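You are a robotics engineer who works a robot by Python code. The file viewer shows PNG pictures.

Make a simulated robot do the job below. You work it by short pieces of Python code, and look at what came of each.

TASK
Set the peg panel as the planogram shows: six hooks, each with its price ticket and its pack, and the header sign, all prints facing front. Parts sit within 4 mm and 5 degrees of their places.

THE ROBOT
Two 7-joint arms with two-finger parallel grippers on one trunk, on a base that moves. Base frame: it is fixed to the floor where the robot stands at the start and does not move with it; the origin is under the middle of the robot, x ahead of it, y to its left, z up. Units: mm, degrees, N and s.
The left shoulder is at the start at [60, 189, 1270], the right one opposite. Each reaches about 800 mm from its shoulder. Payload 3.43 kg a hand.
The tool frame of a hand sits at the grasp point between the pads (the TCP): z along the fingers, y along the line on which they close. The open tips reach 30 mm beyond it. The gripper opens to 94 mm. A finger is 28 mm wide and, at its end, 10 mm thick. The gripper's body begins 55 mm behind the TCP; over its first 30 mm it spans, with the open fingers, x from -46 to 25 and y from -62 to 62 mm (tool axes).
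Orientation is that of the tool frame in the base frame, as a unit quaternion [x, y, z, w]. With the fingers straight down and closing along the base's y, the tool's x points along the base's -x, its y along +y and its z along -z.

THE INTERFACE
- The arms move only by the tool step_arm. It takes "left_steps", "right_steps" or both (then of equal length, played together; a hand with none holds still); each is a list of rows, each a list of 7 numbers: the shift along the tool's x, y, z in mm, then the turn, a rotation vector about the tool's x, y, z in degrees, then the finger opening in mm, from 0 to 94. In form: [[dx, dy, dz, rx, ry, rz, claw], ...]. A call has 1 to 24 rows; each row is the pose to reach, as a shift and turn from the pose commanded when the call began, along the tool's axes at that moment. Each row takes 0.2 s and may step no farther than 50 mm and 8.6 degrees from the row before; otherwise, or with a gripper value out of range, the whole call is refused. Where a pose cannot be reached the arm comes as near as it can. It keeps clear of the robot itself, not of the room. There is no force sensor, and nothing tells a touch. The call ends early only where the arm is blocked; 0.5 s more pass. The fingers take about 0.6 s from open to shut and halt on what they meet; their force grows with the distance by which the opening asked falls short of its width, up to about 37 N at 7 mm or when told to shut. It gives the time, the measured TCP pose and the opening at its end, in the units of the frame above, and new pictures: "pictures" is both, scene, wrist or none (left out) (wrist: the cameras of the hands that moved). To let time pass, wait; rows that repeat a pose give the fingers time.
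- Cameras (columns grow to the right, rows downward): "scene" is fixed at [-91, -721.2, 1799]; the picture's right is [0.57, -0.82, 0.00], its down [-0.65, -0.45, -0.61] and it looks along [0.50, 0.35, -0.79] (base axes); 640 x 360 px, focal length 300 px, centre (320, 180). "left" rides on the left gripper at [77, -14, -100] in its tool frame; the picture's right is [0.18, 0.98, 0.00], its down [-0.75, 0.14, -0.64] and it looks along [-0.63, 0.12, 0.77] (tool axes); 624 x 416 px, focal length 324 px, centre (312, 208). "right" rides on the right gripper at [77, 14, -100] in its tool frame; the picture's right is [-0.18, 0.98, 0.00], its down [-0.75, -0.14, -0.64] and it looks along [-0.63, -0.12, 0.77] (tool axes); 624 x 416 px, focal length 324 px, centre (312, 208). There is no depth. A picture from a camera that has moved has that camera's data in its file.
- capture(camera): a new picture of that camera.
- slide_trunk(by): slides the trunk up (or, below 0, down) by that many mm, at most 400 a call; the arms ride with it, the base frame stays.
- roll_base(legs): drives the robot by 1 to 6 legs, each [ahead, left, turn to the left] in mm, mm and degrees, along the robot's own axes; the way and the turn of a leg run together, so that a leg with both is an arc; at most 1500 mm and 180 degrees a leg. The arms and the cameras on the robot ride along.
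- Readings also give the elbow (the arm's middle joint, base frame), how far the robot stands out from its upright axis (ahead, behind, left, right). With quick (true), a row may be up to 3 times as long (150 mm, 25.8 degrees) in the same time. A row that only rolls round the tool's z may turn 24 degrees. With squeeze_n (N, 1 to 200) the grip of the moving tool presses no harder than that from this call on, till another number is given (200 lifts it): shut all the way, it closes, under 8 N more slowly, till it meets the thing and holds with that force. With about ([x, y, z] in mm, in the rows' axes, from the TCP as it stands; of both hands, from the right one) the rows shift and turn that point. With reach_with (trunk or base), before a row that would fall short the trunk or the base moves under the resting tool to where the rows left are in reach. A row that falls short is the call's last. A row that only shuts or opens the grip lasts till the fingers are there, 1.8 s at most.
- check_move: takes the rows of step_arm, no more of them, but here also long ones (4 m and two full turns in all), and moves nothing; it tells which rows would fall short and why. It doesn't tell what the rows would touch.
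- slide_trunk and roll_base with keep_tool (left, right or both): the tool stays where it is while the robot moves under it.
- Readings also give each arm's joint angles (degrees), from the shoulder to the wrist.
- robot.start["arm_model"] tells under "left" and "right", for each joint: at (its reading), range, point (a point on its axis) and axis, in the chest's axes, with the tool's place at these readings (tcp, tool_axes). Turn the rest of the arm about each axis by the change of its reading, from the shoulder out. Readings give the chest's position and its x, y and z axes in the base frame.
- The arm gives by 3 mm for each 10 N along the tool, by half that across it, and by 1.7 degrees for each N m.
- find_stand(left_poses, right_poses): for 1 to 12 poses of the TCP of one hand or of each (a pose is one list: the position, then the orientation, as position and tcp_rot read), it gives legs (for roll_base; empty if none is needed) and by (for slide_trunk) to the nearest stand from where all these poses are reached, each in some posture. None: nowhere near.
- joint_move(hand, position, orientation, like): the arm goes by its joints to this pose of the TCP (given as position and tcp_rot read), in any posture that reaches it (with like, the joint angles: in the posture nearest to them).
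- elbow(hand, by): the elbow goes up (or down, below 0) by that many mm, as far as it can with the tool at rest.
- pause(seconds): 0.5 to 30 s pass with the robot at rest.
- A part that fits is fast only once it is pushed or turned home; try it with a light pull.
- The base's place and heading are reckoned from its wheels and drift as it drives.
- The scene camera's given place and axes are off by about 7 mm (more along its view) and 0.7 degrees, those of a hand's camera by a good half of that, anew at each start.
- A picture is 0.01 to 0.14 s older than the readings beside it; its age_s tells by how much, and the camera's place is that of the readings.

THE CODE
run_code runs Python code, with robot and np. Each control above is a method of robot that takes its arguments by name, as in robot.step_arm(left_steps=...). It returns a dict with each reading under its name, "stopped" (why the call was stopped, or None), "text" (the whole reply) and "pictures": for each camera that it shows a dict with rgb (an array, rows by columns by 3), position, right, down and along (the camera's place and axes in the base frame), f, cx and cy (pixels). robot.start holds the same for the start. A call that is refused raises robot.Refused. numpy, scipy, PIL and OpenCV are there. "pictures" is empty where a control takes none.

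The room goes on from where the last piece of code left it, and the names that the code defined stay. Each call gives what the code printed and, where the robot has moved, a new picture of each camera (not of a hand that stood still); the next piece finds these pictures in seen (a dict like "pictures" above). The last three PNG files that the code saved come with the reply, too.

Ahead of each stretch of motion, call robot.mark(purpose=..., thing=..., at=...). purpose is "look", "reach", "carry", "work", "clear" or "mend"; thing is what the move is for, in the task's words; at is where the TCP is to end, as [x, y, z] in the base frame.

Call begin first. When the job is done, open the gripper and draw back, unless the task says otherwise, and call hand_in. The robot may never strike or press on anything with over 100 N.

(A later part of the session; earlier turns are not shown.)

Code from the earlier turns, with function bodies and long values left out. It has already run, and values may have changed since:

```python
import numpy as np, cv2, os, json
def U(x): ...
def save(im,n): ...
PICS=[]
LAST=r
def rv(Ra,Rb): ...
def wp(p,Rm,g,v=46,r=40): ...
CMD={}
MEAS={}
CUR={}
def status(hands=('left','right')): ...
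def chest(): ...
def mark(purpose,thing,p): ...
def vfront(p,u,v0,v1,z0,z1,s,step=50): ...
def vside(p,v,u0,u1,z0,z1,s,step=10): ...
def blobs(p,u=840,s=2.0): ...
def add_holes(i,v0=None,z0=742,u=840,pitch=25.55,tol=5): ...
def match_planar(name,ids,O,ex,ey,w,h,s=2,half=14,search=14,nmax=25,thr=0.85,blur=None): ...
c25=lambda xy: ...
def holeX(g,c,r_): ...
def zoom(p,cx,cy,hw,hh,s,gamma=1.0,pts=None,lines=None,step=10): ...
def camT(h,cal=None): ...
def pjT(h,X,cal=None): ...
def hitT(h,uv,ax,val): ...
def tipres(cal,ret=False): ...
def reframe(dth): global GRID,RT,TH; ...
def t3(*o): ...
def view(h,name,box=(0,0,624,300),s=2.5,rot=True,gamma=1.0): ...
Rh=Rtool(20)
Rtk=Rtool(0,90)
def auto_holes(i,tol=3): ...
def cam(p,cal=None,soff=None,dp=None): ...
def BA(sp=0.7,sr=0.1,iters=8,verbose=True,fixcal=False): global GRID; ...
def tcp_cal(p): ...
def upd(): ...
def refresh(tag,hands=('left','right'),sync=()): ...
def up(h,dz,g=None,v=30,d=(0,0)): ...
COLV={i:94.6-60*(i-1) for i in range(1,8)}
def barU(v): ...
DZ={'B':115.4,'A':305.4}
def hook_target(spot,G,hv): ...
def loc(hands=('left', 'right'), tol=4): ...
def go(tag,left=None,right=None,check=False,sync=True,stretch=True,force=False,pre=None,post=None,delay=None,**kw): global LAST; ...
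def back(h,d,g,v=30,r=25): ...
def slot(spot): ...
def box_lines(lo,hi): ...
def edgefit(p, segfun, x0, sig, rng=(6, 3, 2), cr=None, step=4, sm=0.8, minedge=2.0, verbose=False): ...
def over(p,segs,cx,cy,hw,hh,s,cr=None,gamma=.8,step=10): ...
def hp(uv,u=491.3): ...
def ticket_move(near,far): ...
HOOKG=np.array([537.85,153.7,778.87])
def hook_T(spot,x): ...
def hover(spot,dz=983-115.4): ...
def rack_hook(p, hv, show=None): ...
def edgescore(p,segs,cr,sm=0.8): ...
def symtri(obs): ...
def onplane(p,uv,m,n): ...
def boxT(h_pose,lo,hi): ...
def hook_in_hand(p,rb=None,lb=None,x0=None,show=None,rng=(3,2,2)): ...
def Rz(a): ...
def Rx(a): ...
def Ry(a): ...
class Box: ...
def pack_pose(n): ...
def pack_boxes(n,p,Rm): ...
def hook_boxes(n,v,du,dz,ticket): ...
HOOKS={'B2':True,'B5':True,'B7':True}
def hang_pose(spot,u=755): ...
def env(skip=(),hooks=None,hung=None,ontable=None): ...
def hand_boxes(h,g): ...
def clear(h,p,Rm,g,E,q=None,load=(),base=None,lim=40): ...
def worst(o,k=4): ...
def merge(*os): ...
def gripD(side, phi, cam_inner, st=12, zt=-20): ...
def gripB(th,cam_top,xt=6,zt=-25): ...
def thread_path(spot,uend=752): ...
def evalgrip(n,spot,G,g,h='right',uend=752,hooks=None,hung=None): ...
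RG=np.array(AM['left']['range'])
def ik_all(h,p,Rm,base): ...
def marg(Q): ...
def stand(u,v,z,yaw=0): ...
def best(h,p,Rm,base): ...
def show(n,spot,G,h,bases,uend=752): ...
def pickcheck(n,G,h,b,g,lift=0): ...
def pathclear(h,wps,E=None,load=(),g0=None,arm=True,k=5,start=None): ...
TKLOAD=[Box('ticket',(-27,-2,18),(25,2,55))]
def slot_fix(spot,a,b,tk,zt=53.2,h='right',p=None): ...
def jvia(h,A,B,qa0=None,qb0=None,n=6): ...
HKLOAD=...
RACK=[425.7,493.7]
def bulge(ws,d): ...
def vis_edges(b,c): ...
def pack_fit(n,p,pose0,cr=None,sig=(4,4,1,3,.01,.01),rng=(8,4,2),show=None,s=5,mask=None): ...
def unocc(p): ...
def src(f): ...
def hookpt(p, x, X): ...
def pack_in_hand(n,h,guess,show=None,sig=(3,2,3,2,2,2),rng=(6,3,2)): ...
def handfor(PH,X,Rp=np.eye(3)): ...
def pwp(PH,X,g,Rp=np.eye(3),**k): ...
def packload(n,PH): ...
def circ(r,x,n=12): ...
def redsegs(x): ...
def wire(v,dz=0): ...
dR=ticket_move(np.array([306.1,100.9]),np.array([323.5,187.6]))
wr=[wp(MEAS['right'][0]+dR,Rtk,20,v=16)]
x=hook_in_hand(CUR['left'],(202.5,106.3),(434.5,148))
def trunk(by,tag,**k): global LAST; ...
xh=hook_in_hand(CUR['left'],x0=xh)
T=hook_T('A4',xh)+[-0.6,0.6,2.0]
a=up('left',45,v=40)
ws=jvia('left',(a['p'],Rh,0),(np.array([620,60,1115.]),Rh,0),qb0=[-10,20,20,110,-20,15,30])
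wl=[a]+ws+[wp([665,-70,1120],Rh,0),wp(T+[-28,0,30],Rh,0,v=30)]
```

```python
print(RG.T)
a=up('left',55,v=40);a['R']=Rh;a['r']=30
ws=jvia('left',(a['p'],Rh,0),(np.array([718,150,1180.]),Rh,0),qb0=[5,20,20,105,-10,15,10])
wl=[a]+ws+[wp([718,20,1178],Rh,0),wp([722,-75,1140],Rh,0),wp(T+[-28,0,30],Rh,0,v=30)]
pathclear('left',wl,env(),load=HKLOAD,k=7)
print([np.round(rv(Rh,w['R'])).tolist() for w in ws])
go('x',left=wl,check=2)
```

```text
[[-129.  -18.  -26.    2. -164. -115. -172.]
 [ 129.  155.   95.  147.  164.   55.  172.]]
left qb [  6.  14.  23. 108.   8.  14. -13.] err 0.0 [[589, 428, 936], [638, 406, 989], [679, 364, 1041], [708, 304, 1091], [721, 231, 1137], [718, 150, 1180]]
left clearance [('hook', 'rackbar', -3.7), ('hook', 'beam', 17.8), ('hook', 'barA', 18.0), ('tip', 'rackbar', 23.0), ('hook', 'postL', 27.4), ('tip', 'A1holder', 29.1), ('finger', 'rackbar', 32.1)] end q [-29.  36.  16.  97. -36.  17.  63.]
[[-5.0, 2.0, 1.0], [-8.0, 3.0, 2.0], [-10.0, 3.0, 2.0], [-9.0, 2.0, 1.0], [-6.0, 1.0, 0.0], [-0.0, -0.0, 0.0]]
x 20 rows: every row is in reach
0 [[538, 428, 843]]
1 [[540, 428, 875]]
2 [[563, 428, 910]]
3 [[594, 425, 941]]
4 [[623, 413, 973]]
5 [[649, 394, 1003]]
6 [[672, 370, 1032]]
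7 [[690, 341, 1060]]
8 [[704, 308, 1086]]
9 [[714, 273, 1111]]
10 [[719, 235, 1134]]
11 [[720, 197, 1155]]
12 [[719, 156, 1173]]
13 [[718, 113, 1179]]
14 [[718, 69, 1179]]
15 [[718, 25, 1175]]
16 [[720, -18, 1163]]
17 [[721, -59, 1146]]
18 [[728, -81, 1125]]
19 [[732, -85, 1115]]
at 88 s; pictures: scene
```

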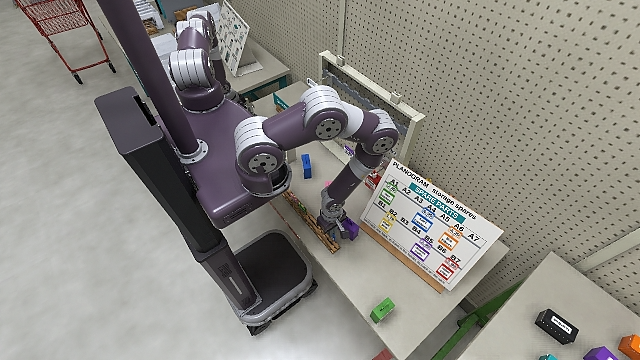

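```python
mark('carry','hook for A4',wl[-1]['p'])
go('preA4',left=wl)
loc(('left',))
p=CUR['left'];xh=hook_in_hand(p,x0=xh.copy());print('clip',hookpt(p,xh,[587,153.7,805]),'plate bottom',hookpt(p,xh,[582,153.7,755]))
a=vfront(p,barU(-85),-260,30,1060,1140,5,step=10)
b=vfront(p,barU(-85),-260,30,870,950,5,step=10)
save(np.vstack([a,b]),'a.png');print(barU(94.6),barU(-85.4),barU(-205.4))
```

```text
20 rows, t 93.4
preA4 {'left': 72, 'right': 73}
  left meas [ 725.9   -87.96 1117.12] -cmd [-6.14 -3.19  2.45] rot [ 0.   -0.24  0.15] grip 8.2 q [-29.6, 39.5, 5.8, 105.2, -40.5, 15.3, 67.7]
holes 72 72 75
  left loc [ 726.77  -88.08 1116.67] -cmd [-5.27 -3.31  2.01] rot [ 0.02 -0.22  0.23] dp [ 0.88  0.   -0.41  0.01  0.02 -0.08]
edges 58 med res 0.23 sd [0.08 0.14 0.09 0.27 0.28]
hook in hand [-0.37  0.    1.35] [-0.19 -0.46]
clip [ 774.94  -89.06 1144.16] plate bottom [ 769.78  -89.03 1094.17]
805.08692 805.50092 805.77692
at 93 s; pictures: scene, left, a.png
```

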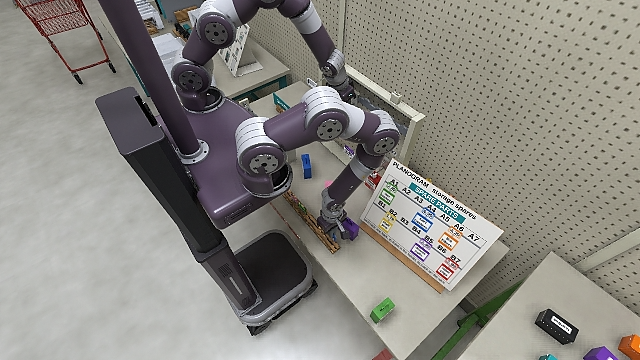

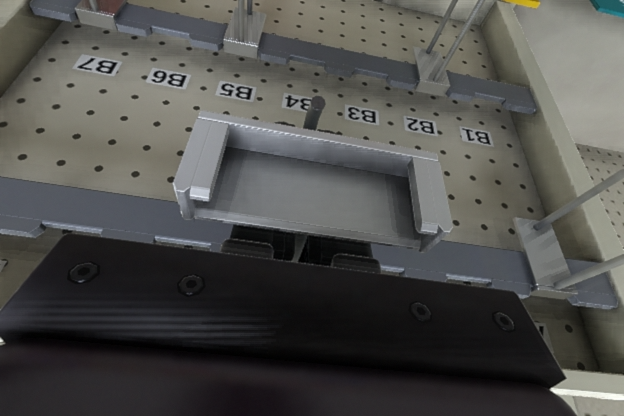

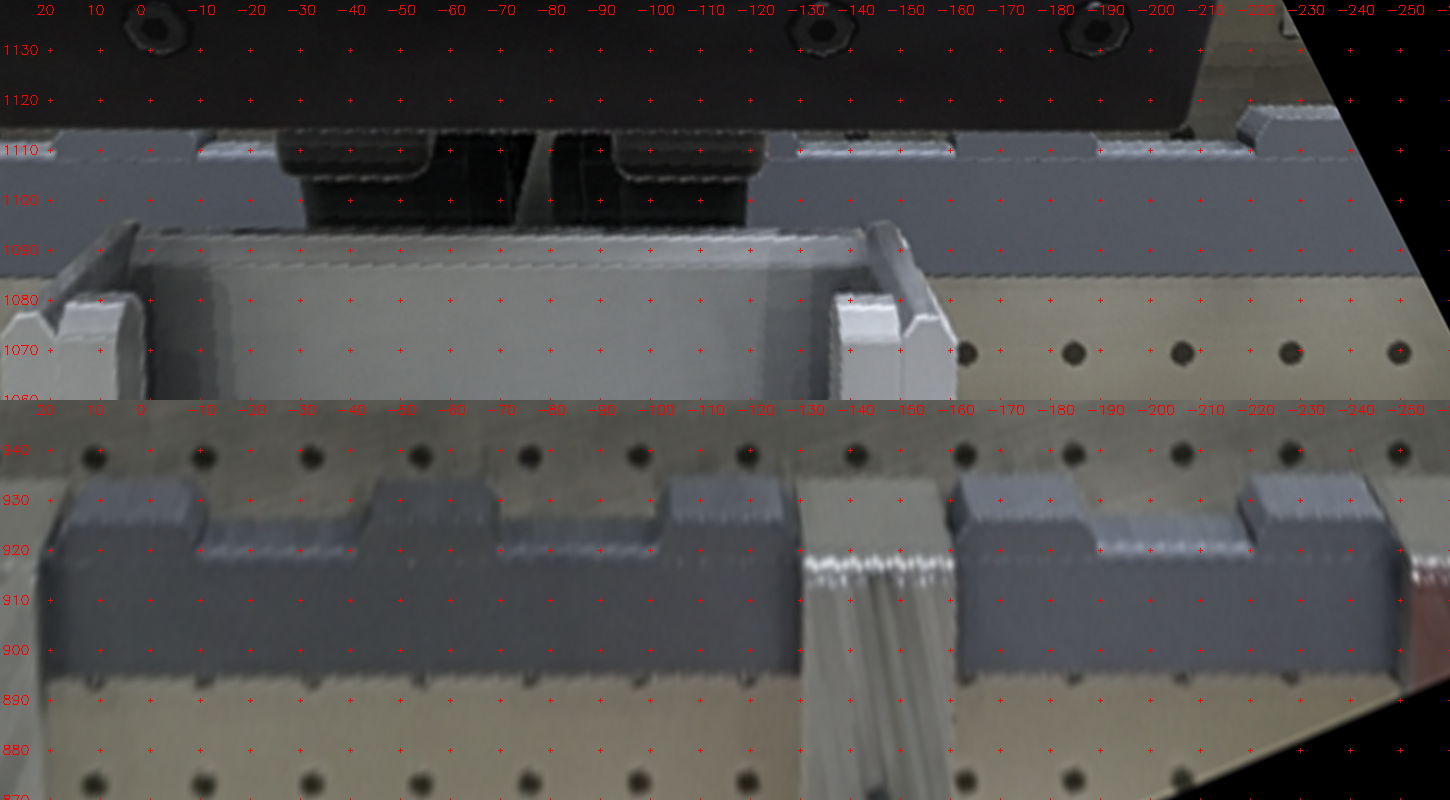

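```python
a=vfront(p,803,-10,170,1050,1140,7,step=10)
b=vfront(p,803,-10,170,860,950,7,step=10)
save(np.vstack([a,b]),'a.png')
save(zoom(p,560,260,60,60,8),'b.png')
```

```text
at 93 s; pictures: a.png, b.png
```

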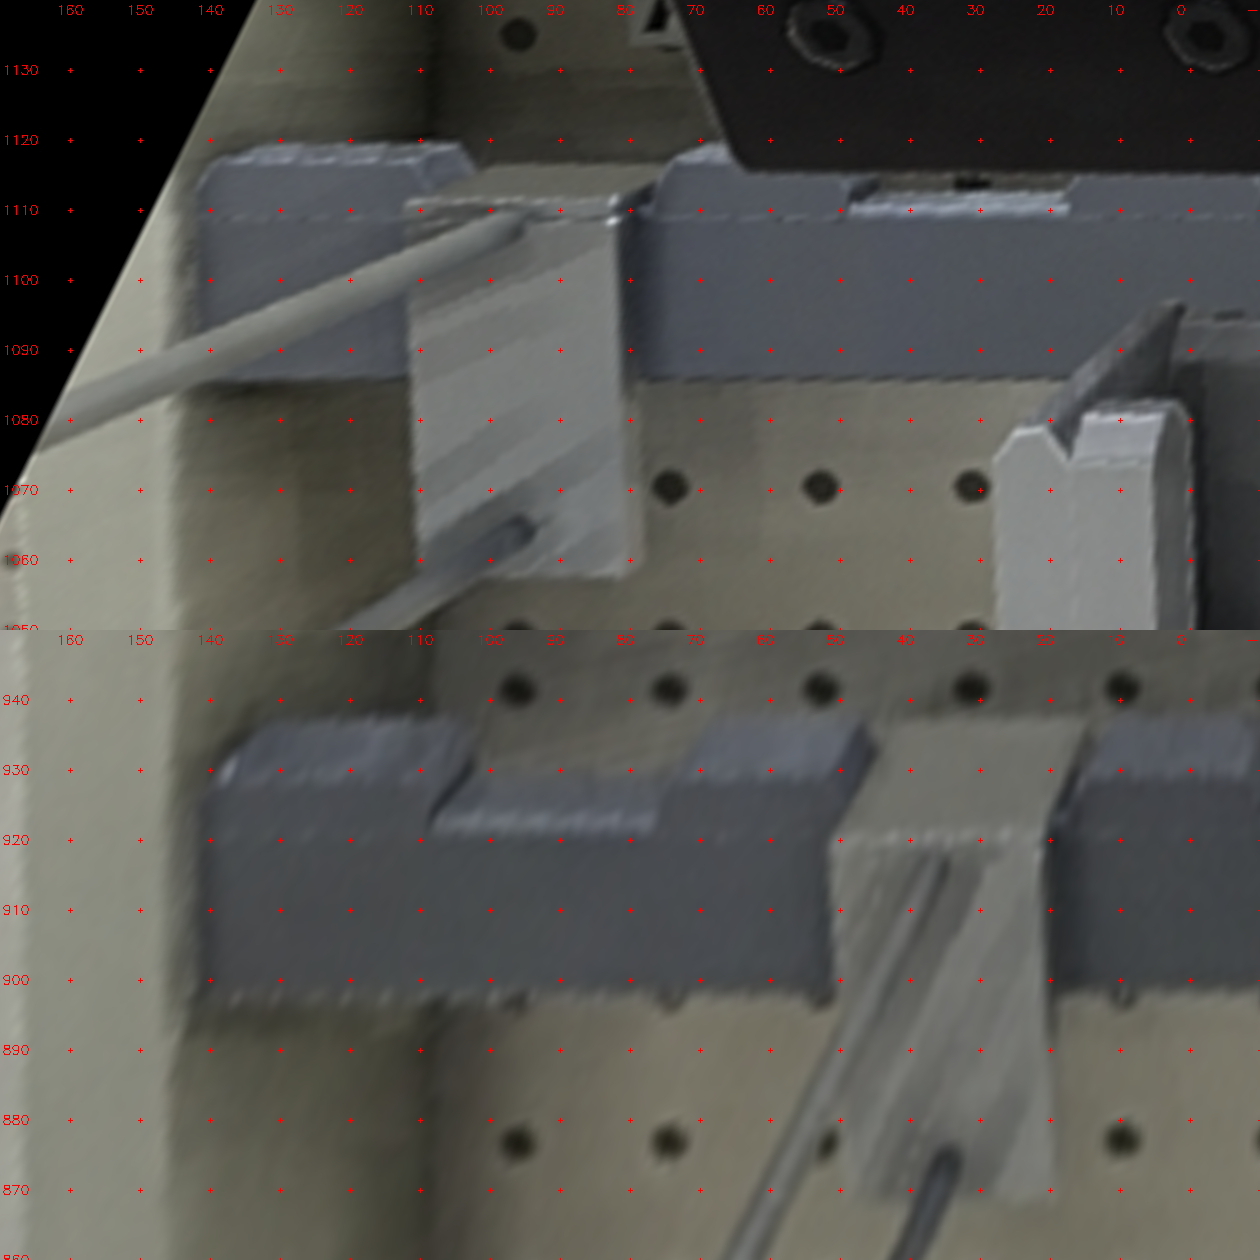

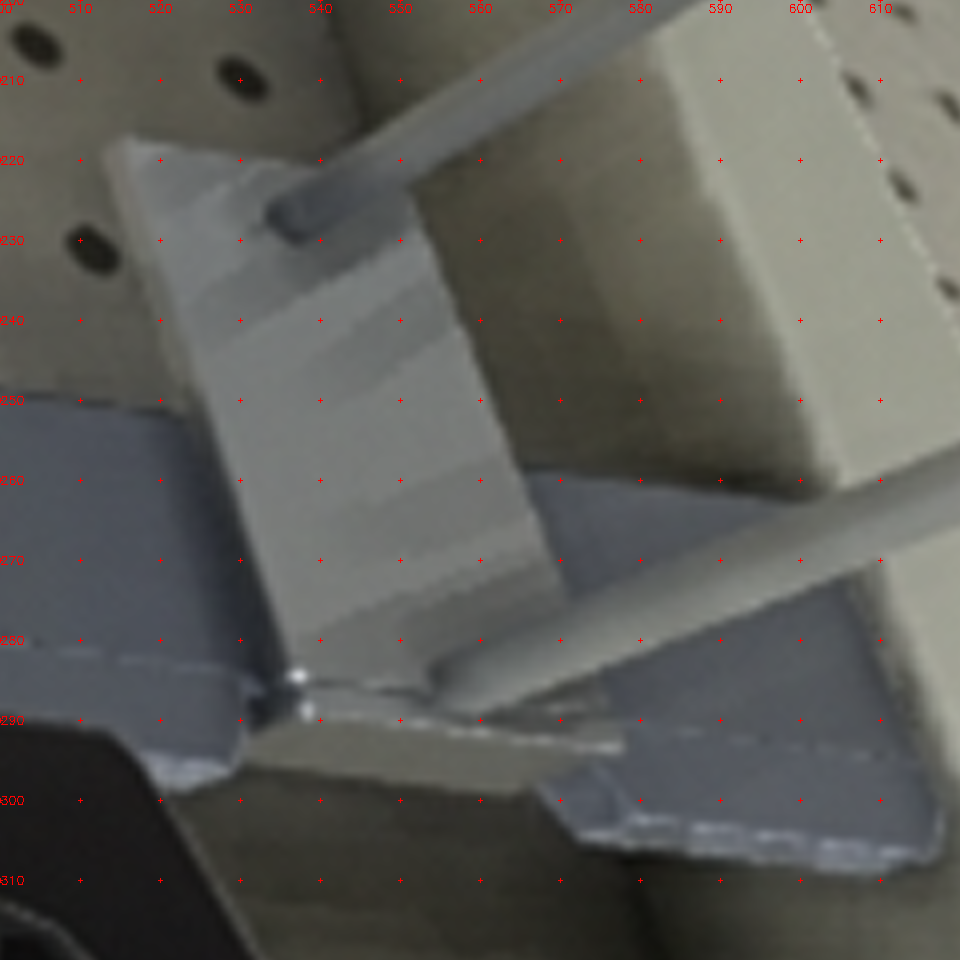

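```python
def seat_T(spot,p,x,vc=None):
    v=COLV[int(spot[1])]+0.15 if vc is None else vc
    tp,tR=tcp_cal(p);c=tR.T@(hookpt(p,x,[587,153.7,805])-tp)
    return np.array([barU(v)+2.2,v,922.0+DZ[spot[0]]-115.4])-Rh@c
T=seat_T('A4',p,xh);print(T)
wl=[wp(T+[0,0,28],Rh,0,v=16,r=4),wp(T,Rh,0,v=9)]
mark('carry','hook for A4',T)
go('seatA4',left=wl)
loc(('left',))
p=CUR['left'];xx=hook_in_hand(p,x0=xh.copy());print('clip',hookpt(p,xx,[587,153.7,805]),'plate bottom',hookpt(p,xx,[582,153.7,755]))
```

```text
[ 759.43  -84.48 1084.7 ]
6 rows, t 94.9
seatA4 {'left': 74, 'right': 75}
  left meas [ 759.2   -84.26 1095.56] -cmd [-0.23  0.22 10.86] rot [ 0.15 -1.25 -0.06] grip 8.2 q [-26.9, 46.3, 4.9, 98.1, -38.9, 14.9, 63.6]
holes 74 69 72
  left loc [ 758.88  -84.48 1095.32] -cmd [-0.55  0.   10.62] rot [ 0.11 -1.16 -0.  ] dp [-0.24 -0.21 -0.1   0.06  0.08 -0.04]
edges 58 med res 0.04 sd [0.07 0.12 0.08 0.23 0.24]
hook in hand [-0.36 -0.05  1.26] [-0.36 -0.44]
clip [ 806.6   -85.25 1123.52] plate bottom [ 802.28  -85.54 1073.45]
at 95 s; pictures: scene, left
```

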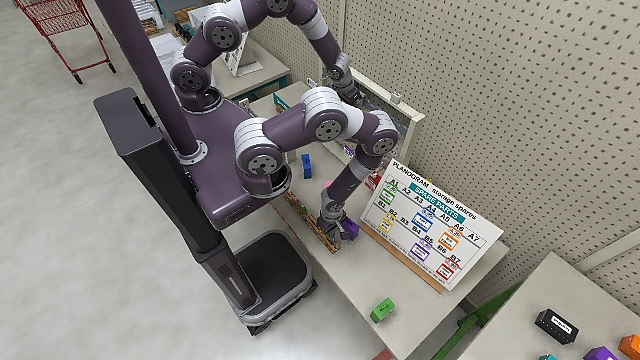

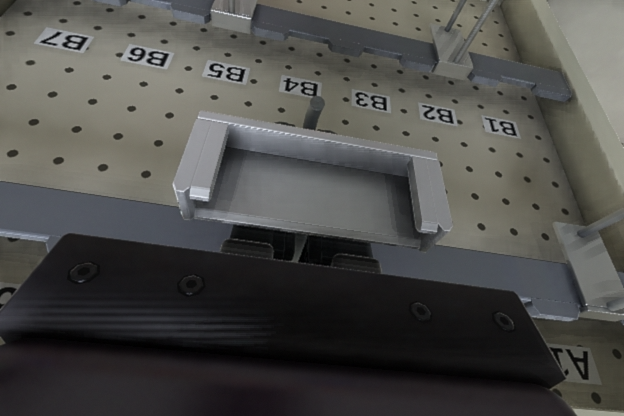

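```python
c=CMD['left'][0]
wl=[wp(c+[0.3,0,14],Rh,0,v=12,r=1),wp(c+[1.7,0,14],Rh,0,v=3,r=.5),wp(c+[1.7,0,8],Rh,0,v=5,r=1),wp(c+[1.2,0,0.3],Rh,0,v=6)]
mark('mend','hook for A4',c+[1.2,0,0.3])
go('seatA4b',left=wl,sync=False)
loc(('left',))
p=CUR['left'];xx=hook_in_hand(p,x0=xh.copy());print('clip',hookpt(p,xx,[587,153.7,805]),'plate bottom',hookpt(p,xx,[582,153.7,755]))
```

```text
5 rows, t 96.2
seatA4b {'left': 76, 'right': 77}
  left meas [ 759.53  -83.36 1095.36] -cmd [-1.1   1.12 10.37] rot [ 0.02 -0.75  0.11] grip 8.2 q [-26.8, 46.7, 4.4, 97.8, -36.8, 15.4, 61.3]
holes 76 75 78
  left loc [ 759.14  -83.36 1095.35] -cmd [-1.49  1.12 10.35] rot [ 0.05 -0.77  0.09] dp [-0.42  0.04 -0.06 -0.04 -0.03  0.  ]
edges 58 med res 0.05 sd [0.08 0.12 0.08 0.24 0.25]
hook in hand [-0.37  0.01  1.4 ] [-1.5  -0.46]
clip [ 807.04  -84.13 1123.35] plate bottom [ 802.37  -85.33 1073.34]
at 96 s; pictures: scene
```

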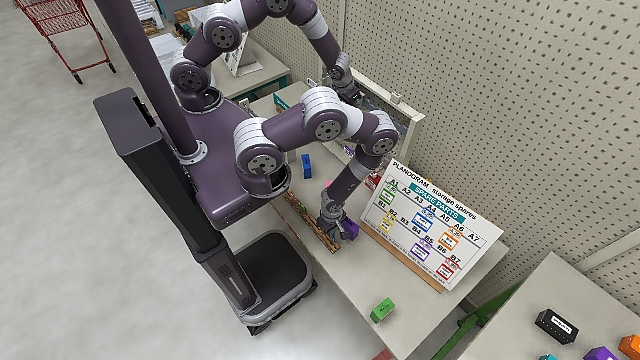

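```python
tp,tR=tcp_cal(p);cl=tR.T@(hookpt(p,xx,[587,153.7,805])-tp)
Rh2=Ry(2.5)@Rh
c=CMD['left'][0]+Rh@cl   # commanded clip place
print(c)
wl=[wp(c+[-0.5,0,18]-Rh2@cl,Rh2,0,v=8)]
go('seatA4c',left=wl,sync=False)
loc(('left',))
p=CUR['left'];xx=hook_in_hand(p,x0=xh.copy());print('clip',hookpt(p,xx,[587,153.7,805]),'plate bottom',hookpt(p,xx,[582,153.7,755]))
sc=robot.capture(camera='scene')['pictures']['scene'];save(zoom(sc,350,95,35,30,14,step=10),'c.png')
```

```text
[ 808.9   -85.17 1112.35]
3 rows, t 97.1
seatA4c {'left': 78, 'right': 79}
  left meas [ 759.5   -82.21 1105.01] -cmd [ 0.52  2.27 -0.12] rot [ 0.01 -0.19 -0.1 ] grip 8.2 q [-26.3, 47.0, 1.1, 98.3, -23.9, 19.2, 48.4]
holes 78 87 91
  left loc [ 759.37  -83.07 1105.25] -cmd [0.39 1.41 0.12] rot [ 0.09 -0.19 -0.14] dp [-0.14 -0.76  0.25 -0.09 -0.    0.01]
edges 58 med res 0.06 sd [0.07 0.12 0.08 0.24 0.25]
hook in hand [-0.37  0.01  1.47] [-1.46 -0.45]
clip [ 808.72  -83.6  1130.71] plate bottom [ 801.37  -84.89 1081.02]
at 97 s; pictures: scene, left, c.png
```

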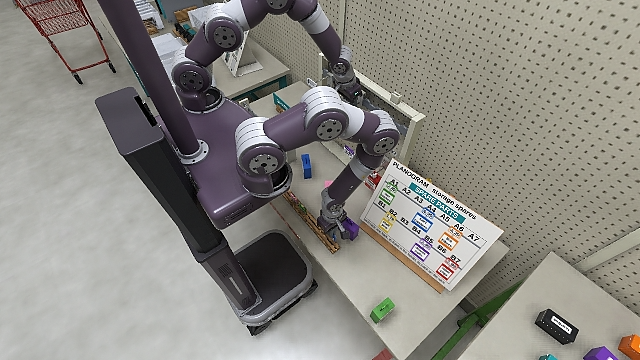

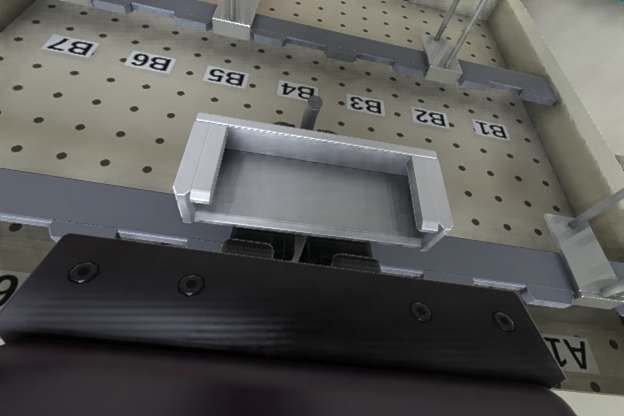

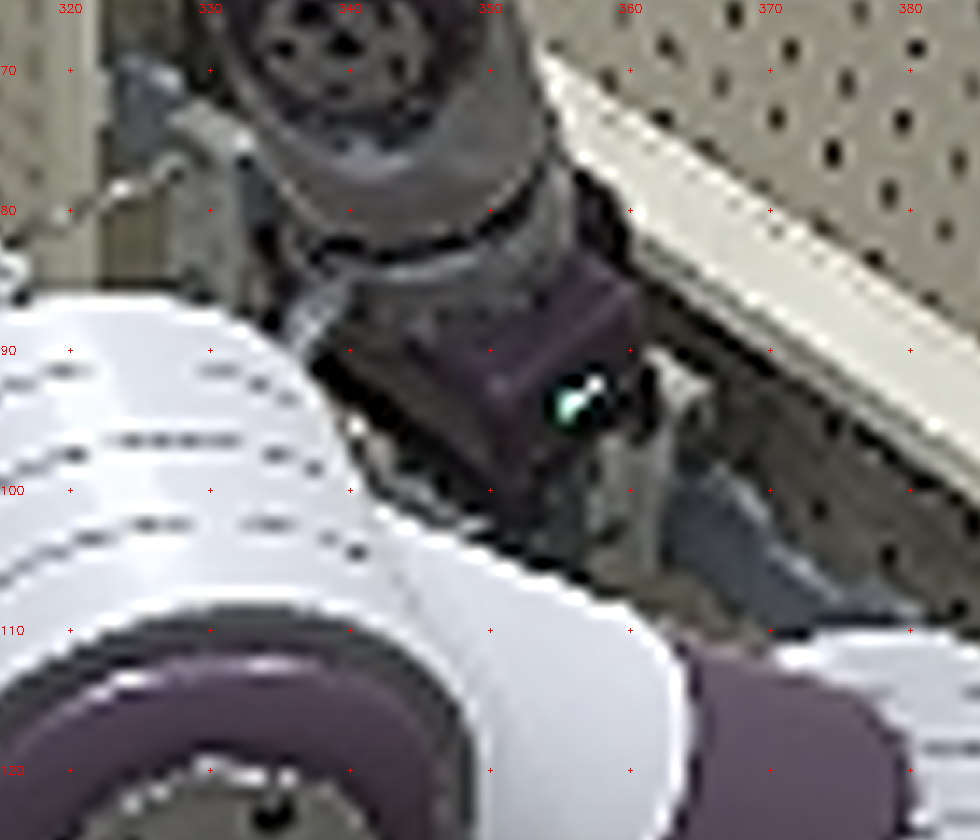

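```python
tp,tR=tcp_cal(p);cl=tR.T@(hookpt(p,xx,[587,153.7,805])-tp)
Rh3=Rx(1.4)@Ry(2.5)@Rh
f=lambda X:np.array(X,float)-Rh3@cl
wl=[wp(f([810.2,-85.25,1128]),Rh3,0,v=4,r=1),wp(f([810.2,-85.25,1120]),Rh3,0,v=5,r=1),wp(f([809.4,-85.25,1112.3]),Rh3,0,v=5)]
go('seatA4d',left=wl)
loc(('left',))
p=CUR['left'];xx=hook_in_hand(p,x0=xx.copy());print('clip',hookpt(p,xx,[587,153.7,805]),'plate bottom',hookpt(p,xx,[582,153.7,755]))
```

```text
6 rows, t 98.8
seatA4d {'left': 80, 'right': 81}
  left meas [ 759.28  -82.22 1089.26] -cmd [-0.69  1.72  2.24] rot [-0.1  -0.27 -0.2 ] grip 8.2 q [-26.8, 49.0, 2.4, 96.4, -29.1, 19.2, 53.7]
holes 80 80 83
  left loc [ 759.38  -83.04 1088.98] -cmd [-0.59  0.91  1.96] rot [-0.07 -0.29 -0.07] dp [ 0.06 -0.6  -0.31  0.01 -0.01 -0.13]
edges 58 med res 0.02 sd [0.07 0.13 0.08 0.24 0.25]
hook in hand [-0.4  -0.02  1.53] [-1.48 -0.46]
clip [ 808.65  -84.33 1114.56] plate bottom [ 801.39  -84.26 1064.84]
at 99 s; pictures: scene, left
```

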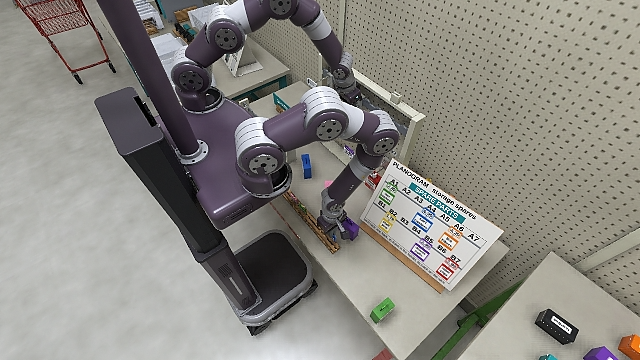

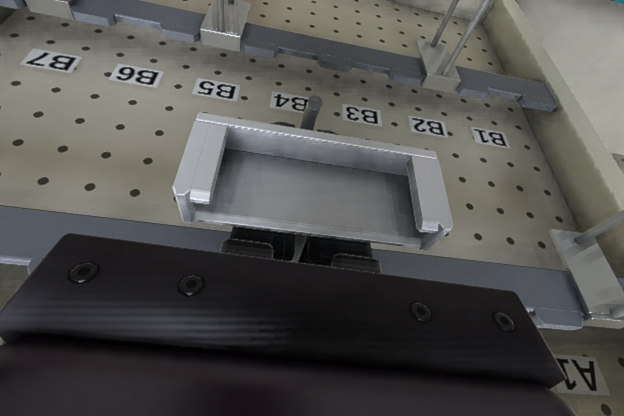

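```python
c=CMD['left'][0]
wl=[wp(c+[0,-1.1,0],Rh3,0,v=2)]
mark('work','hook for A4',c+[0,-1.1,0])
go('seatA4e',left=wl,sync=False)
loc(('left',))
p=CUR['left'];xx=hook_in_hand(p,x0=xx.copy());print('clip',hookpt(p,xx,[587,153.7,805]),'plate bottom',hookpt(p,xx,[582,153.7,755]))
```

```text
1 rows, t 99.3
seatA4e {'left': 82, 'right': 83}
  left meas [ 758.55  -83.54 1087.06] -cmd [-1.42  1.51  0.04] rot [-0.05 -0.22 -0.15] grip 8.2 q [-27.0, 49.2, 2.3, 96.2, -28.8, 19.3, 53.5]
holes 82 79 81
  left loc [ 759.3   -83.7  1088.28] -cmd [-0.67  1.35  1.26] rot [-0.06 -0.19 -0.16] dp [ 0.78 -0.2   1.26  0.01  0.03  0.02]
edges 58 med res 0.21 sd [0.08 0.13 0.08 0.25 0.26]
hook in hand [-0.37 -0.05  1.56] [-1.53 -0.5 ]
clip [ 808.64  -84.96 1113.81] plate bottom [ 801.29  -84.97 1064.1 ]
at 99 s; pictures: scene
```

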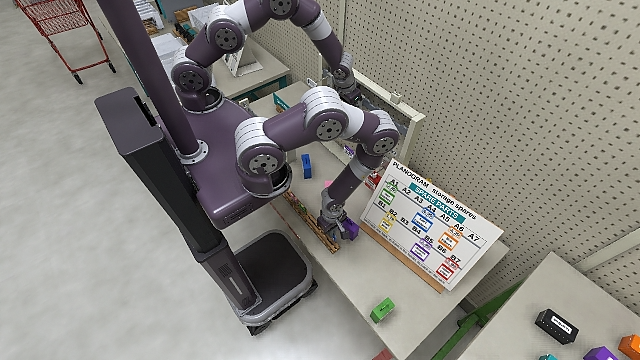

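```python
HOOKS['A4']=False
b=wp(MEAS['left'][0]+[0,0,1]-88*Rh3[:,2],Rh,24,v=30,r=30)
A=(np.array([718,150,1180.]),Rh,24);B=(np.array([535,493.7,880.]),Rh,24)
ws=jvia('left',A,B,qa0=[6,14,23,108,8,14,-13],qb0=[67,85,20,60,-115,-20,50])
wl=[b,wp([718,30,1180],Rh,24),wp(A[0],Rh,24)]+ws+[wp([520,493.7,850],Rh,24,v=30)]
pathclear('left',wl,env(skip=('A4',)),g0=24)
H=hover('A4')
wr=[wp([475,-325,930],Rtk,0,r=60),wp([590,-200,1150],Rtk,0,r=70),wp(H+[-40,-20,18],Rtk,0,r=30),wp(H,Rtk,0,v=25)]
pathclear('right',wr,env(),load=TKLOAD)
go('x',left=wl,right=wr,pre={'left':22},delay={'right':3},check=2)
```

```text
left qb [  68.   71.   24.   70. -112.  -20.   47.] err 0.0 [[738, 246, 1144], [737, 334, 1102], [715, 408, 1054], [672, 462, 1000], [610, 492, 940], [535, 494, 880]]
left clearance [('tip', 'rack493upwire', 14.2), ('tip', 'rack493holder', 15.9), ('bump', 'beam', 17.2), ('finger', 'rack493holder', 23.0), ('finger', 'rack493upwire', 27.6)] end q [  70.   80.   16.   71. -107.  -20.   40.]
right clearance [('ticket', 'A4holder', 2.6), ('ticket', 'A4upwire', 9.3), ('ticket', 'rail', 20.0), ('tip', 'A4holder', 27.6), ('tip', 'A4upwire', 33.1)] end q [-24.  20.  44.  62.   0.  54. -67.]
x 24 rows: every row is in reach
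0 [[759, -84, 1088], [470, -338, 836]]
1 [[756, -84, 1100], [470, -338, 836]]
2 [[747, -85, 1127], [470, -338, 836]]
3 [[738, -84, 1155], [470, -338, 836]]
4 [[729, -56, 1175], [470, -337, 843]]
5 [[723, -12, 1178], [471, -334, 861]]
6 [[719, 32, 1179], [473, -330, 889]]
7 [[718, 77, 1180], [477, -324, 920]]
8 [[718, 121, 1180], [486, -313, 949]]
9 [[722, 165, 1173], [499, -299, 976]]
10 [[730, 207, 1159], [512, -284, 1001]]
11 [[736, 248, 1142], [526, -270, 1027]]
12 [[737, 288, 1124], [539, -255, 1053]]
13 [[735, 328, 1104], [553, -241, 1078]]
14 [[727, 366, 1082], [566, -226, 1104]]
15 [[715, 401, 1057], [581, -209, 1127]]
16 [[696, 432, 1031], [599, -190, 1147]]
17 [[673, 457, 1002], [618, -169, 1162]]
18 [[644, 475, 973], [639, -147, 1173]]
19 [[613, 488, 944], [660, -124, 1183]]
20 [[579, 492, 915], [680, -106, 1187]]
21 [[545, 493, 887], [697, -96, 1182]]
22 [[526, 494, 861], [711, -89, 1176]]
23 [[520, 494, 850], [716, -86, 1173]]
at 99 s; pictures: scene
```

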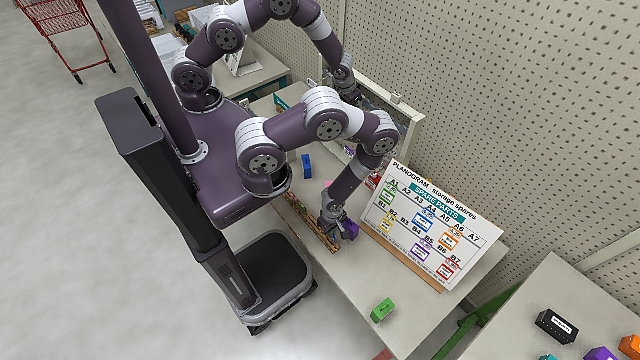

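```python
wr[-1]=wp(H+[0,0,4],Rtk,0,v=25);wr[-2]=wp(H+[-40,-20,20],Rtk,0,r=30)
mark('carry','blue price ticket to A4',wr[-1]['p'])
go('tkA4',left=wl,right=wr,pre={'left':22},delay={'right':3})
loc(('right',),5)
xr=rack_hook(CUR['left'],493.7);print(xr)
save(zoom(CUR['right'],310,85,22,26,18,1.0,step=5),'a.png');save(zoom(CUR['right'],310,130,70,90,5,1.0),'b.png')
```

```text
24 rows, t 105.8
tkA4 {'left': 84, 'right': 85}
  left meas [523.45 494.15 849.38] -cmd [ 3.45  0.45 -0.62] rot [0.19 0.25 0.27] grip 23.1 q [69.3, 89.6, -4.2, 83.4, -101.4, -18.9, 34.0]
  right meas [ 713.46  -82.31 1174.57] -cmd [-3.01  3.59 -2.43] rot [ 0.04  0.25 -0.49] grip 3.0 q [-24.1, 38.2, 2.7, 93.1, -0.3, 46.0, -66.5]
holes 85 24 49
  right loc [ 714.81  -82.16 1176.75] -cmd [-1.66  3.74 -0.25] rot [ 0.03  0.18 -0.41] dp [ 1.27  0.05  2.08  0.07  0.01 -0.07]
edges 24 med res 0.1 sd [0.26 0.11 0.5 ]
[-0.14 -0.45 -2.25]
at 106 s; pictures: scene, right, left, a.png, b.png
```

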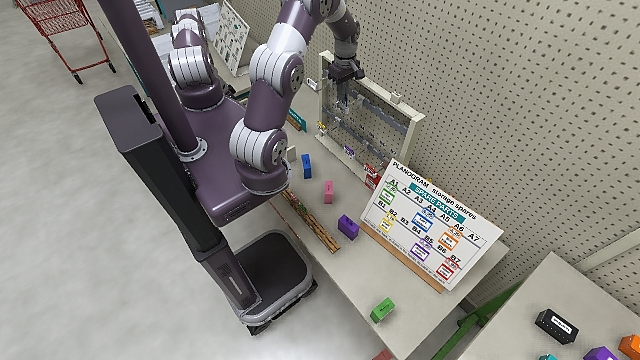

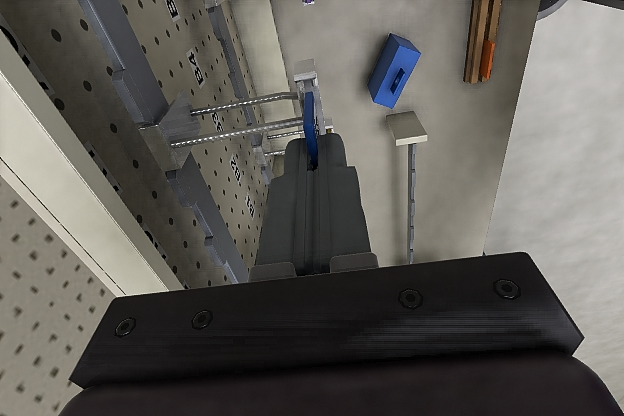

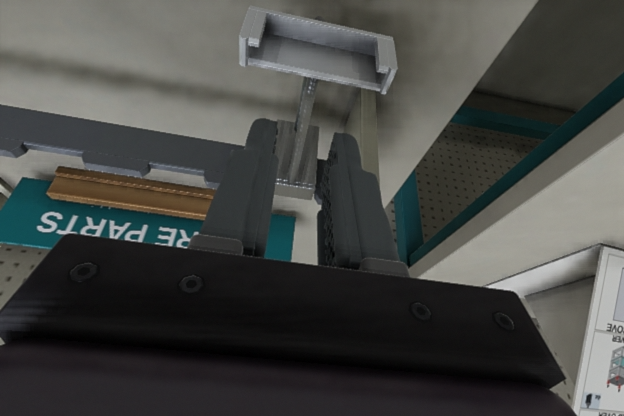

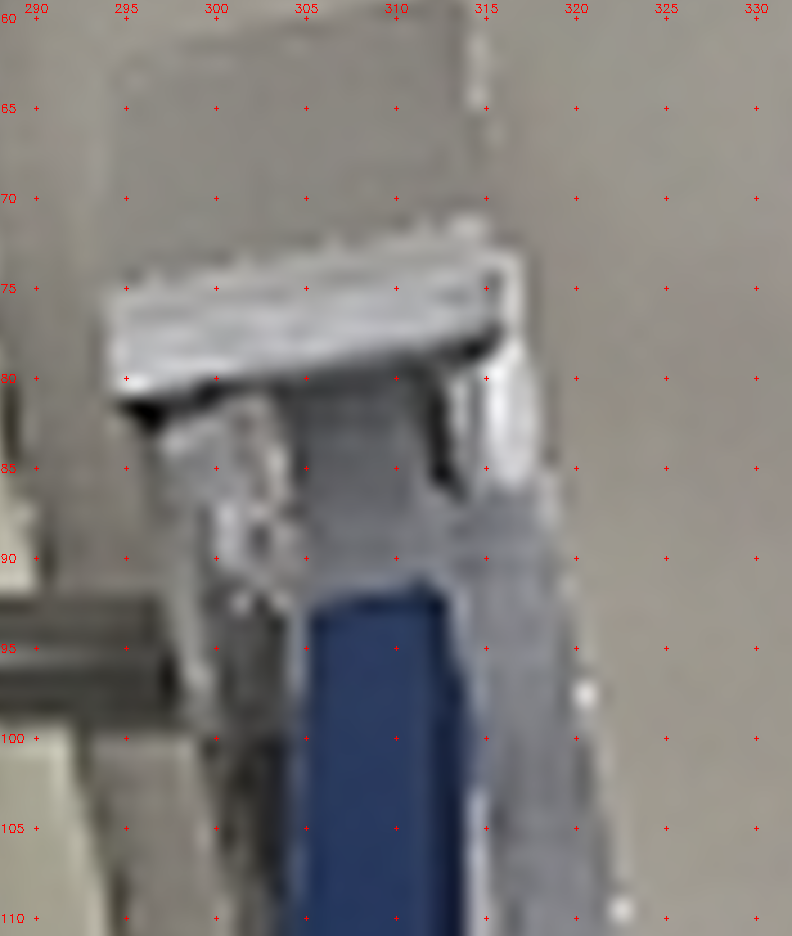

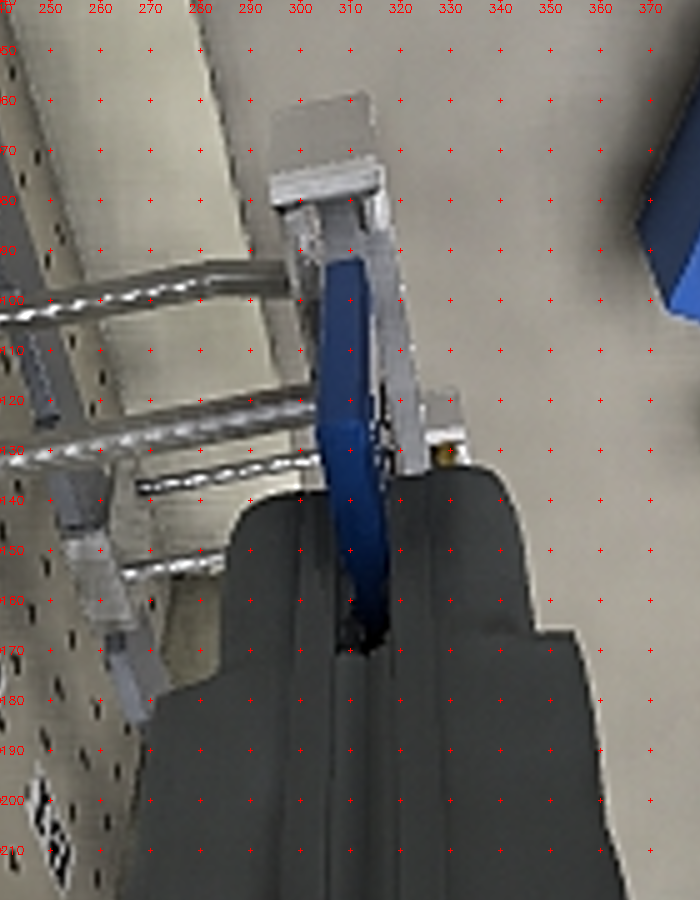

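```python
p=CUR['right']
w,c=slot_fix('A4',(293.9,75.2),(316.2,71.3),(308.8,92.0))
save(np.hstack([zoom(PICS[53],310,85,22,26,16,1.0,step=5),zoom(PICS[55],310,95,22,26,16,1.0,step=5)]),'a.png')
print(tcp_cal(PICS[53])[0],tcp_cal(PICS[55])[0],tcp_cal(PICS[57])[0])
```

```text
wall [ 721.9  -112.73 1111.7 ] [ 710.55 -112.66 1111.7 ] len 11.35 ticket corner [ 715.09 -107.38 1123.63] diff [-1.13  5.31 11.93]
[ 717.32 -266.04  981.4 ] [ 716.54 -263.45  972.9 ] [ 717.61 -264.09  961.98]
at 106 s; pictures: a.png
```

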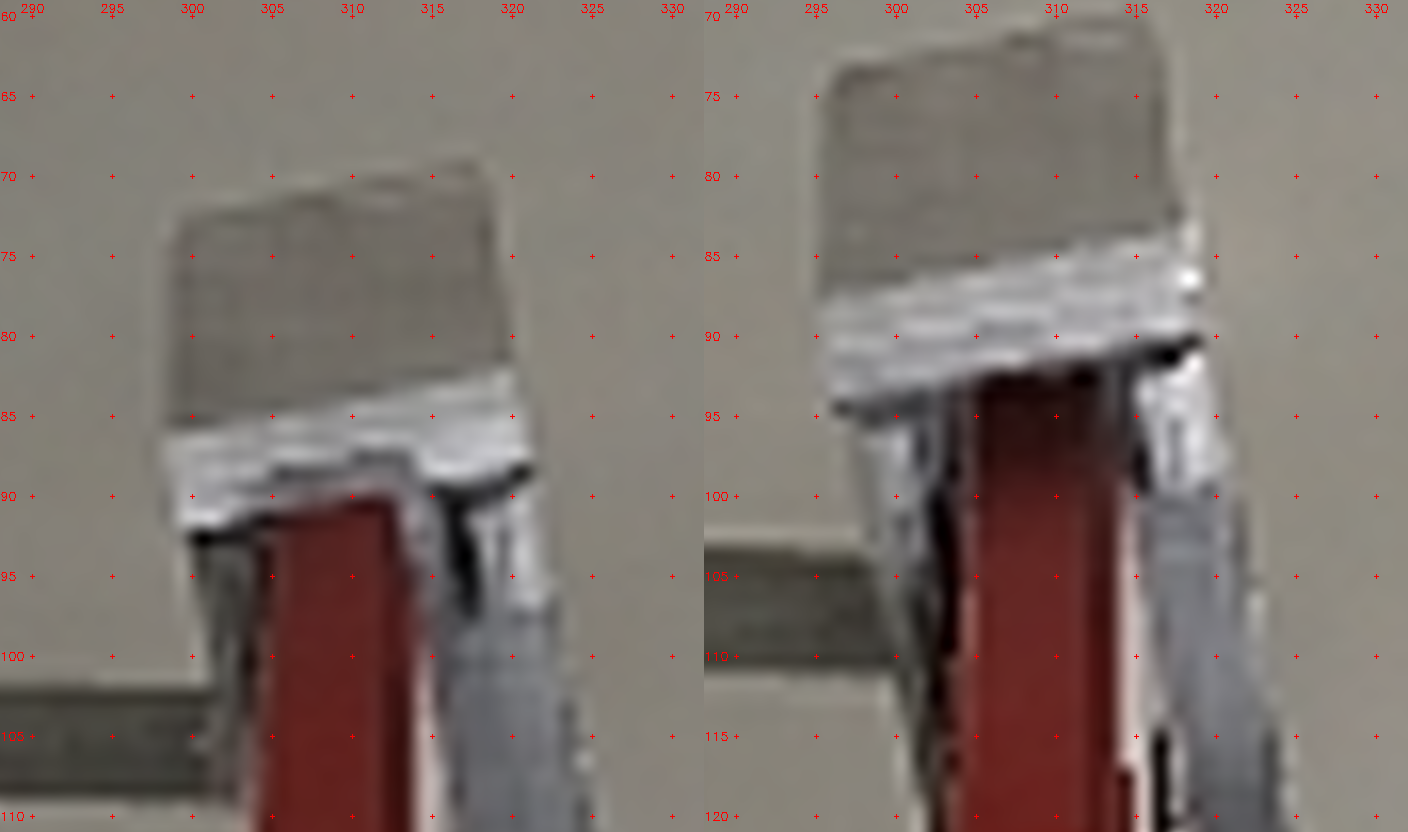

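```python
slot_fix('B7',(298.3,86.2),(320.2,82.0),(308.3,90.3),p=PICS[53]);slot_fix('B7',(295.1,88.0),(318.5,83.3),(308.3,90.3),p=PICS[55])
S_=[[(802.6,-85.3,1063.5),(737,-84,1062)],[(802.2,-100.3,1112),(802.2,-70.3,1112)],[(802.2,-100.3,1112),(812,-100.3,1112)],[(805.5,-130,1085),(805.5,-101,1085)],[(805.5,-101,1109),(805.5,-130,1109)]]
save(over(p,S_,190,125,70,55,9),'a.png')
```

```text
wall [ 722.32 -292.72  921.7 ] [ 711.28 -292.81  921.7 ] len 11.04 ticket corner [ 717.3  -292.16  928.31] diff [0.5  0.61 6.61]
wall [ 722.32 -292.43  921.7 ] [ 711.07 -292.62  921.7 ] len 11.25 ticket corner [ 716.53 -289.6   919.82] diff [-0.17  2.93 -1.88]
at 106 s; pictures: a.png
```

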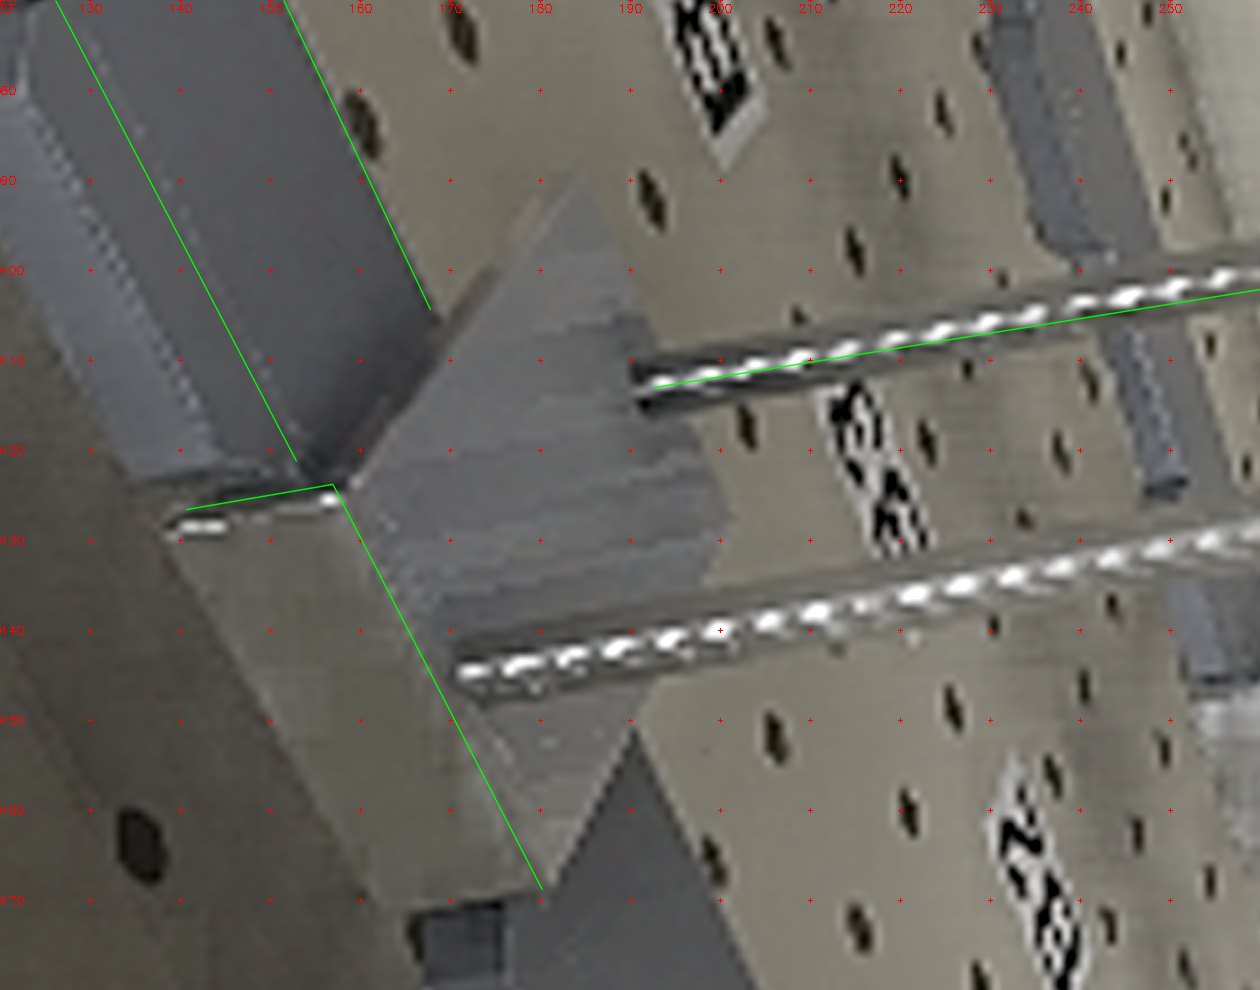

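```python
def tk_target(h,w,c,Rm,dv=3.6,du=0.15,dz=-4.0):
    tp,tR=MEAS[h];ct=tR.T@(c-tp)
    return w+[du,dv,dz]-Rm@ct
Tt=tk_target('right',w,c,Rtk);print(Tt)
wr=[wp(Tt+[0,0,11],Rtk,0,v=5,r=1),wp(Tt,Rtk,0,v=6)]
v=493.7
Gp=HOOKG+[0,v-153.7,0]+xr-[0,-0.24,-0.47]+[0,0,0.5];print(Gp)
wl=[wp([527,Gp[1],825],Rh,24,v=25,r=10),wp(Gp,Rh,24,v=20)]
mark('carry','blue price ticket into holder A4',Tt)
go('insA4',left=wl,right=wr)
loc(('right',),5)
save(zoom(CUR['right'],310,95,22,26,16,1.0,step=5),'b.png');save(zoom(CUR['left'],315,165,150,85,5),'a.png')
```

```text
[ 716.3   -84.03 1160.9 ]
[537.71 493.49 777.59]
5 rows, t 107.1
insA4 {'left': 86, 'right': 87}
  left meas [537.71 492.36 778.93] -cmd [ 0.   -1.13  1.35] rot [-0.   -0.04 -0.11] grip 23.1 q [67.4, 105.1, -6.9, 67.0, -109.2, -19.4, 44.6]
  right meas [ 715.96  -84.79 1160.39] -cmd [-0.34 -0.76 -0.51] rot [ 0.17 -0.11  0.05] grip 3.0 q [-23.6, 39.5, 3.7, 93.2, 0.1, 43.3, -66.8]
holes 87 45 46
  right loc [ 716.3   -84.83 1160.22] -cmd [-0.01 -0.79 -0.68] rot [ 0.16 -0.11  0.1 ] dp [ 0.27 -0.03 -0.17  0.    0.01 -0.06]
at 107 s; pictures: scene, right, left, b.png, a.png
```

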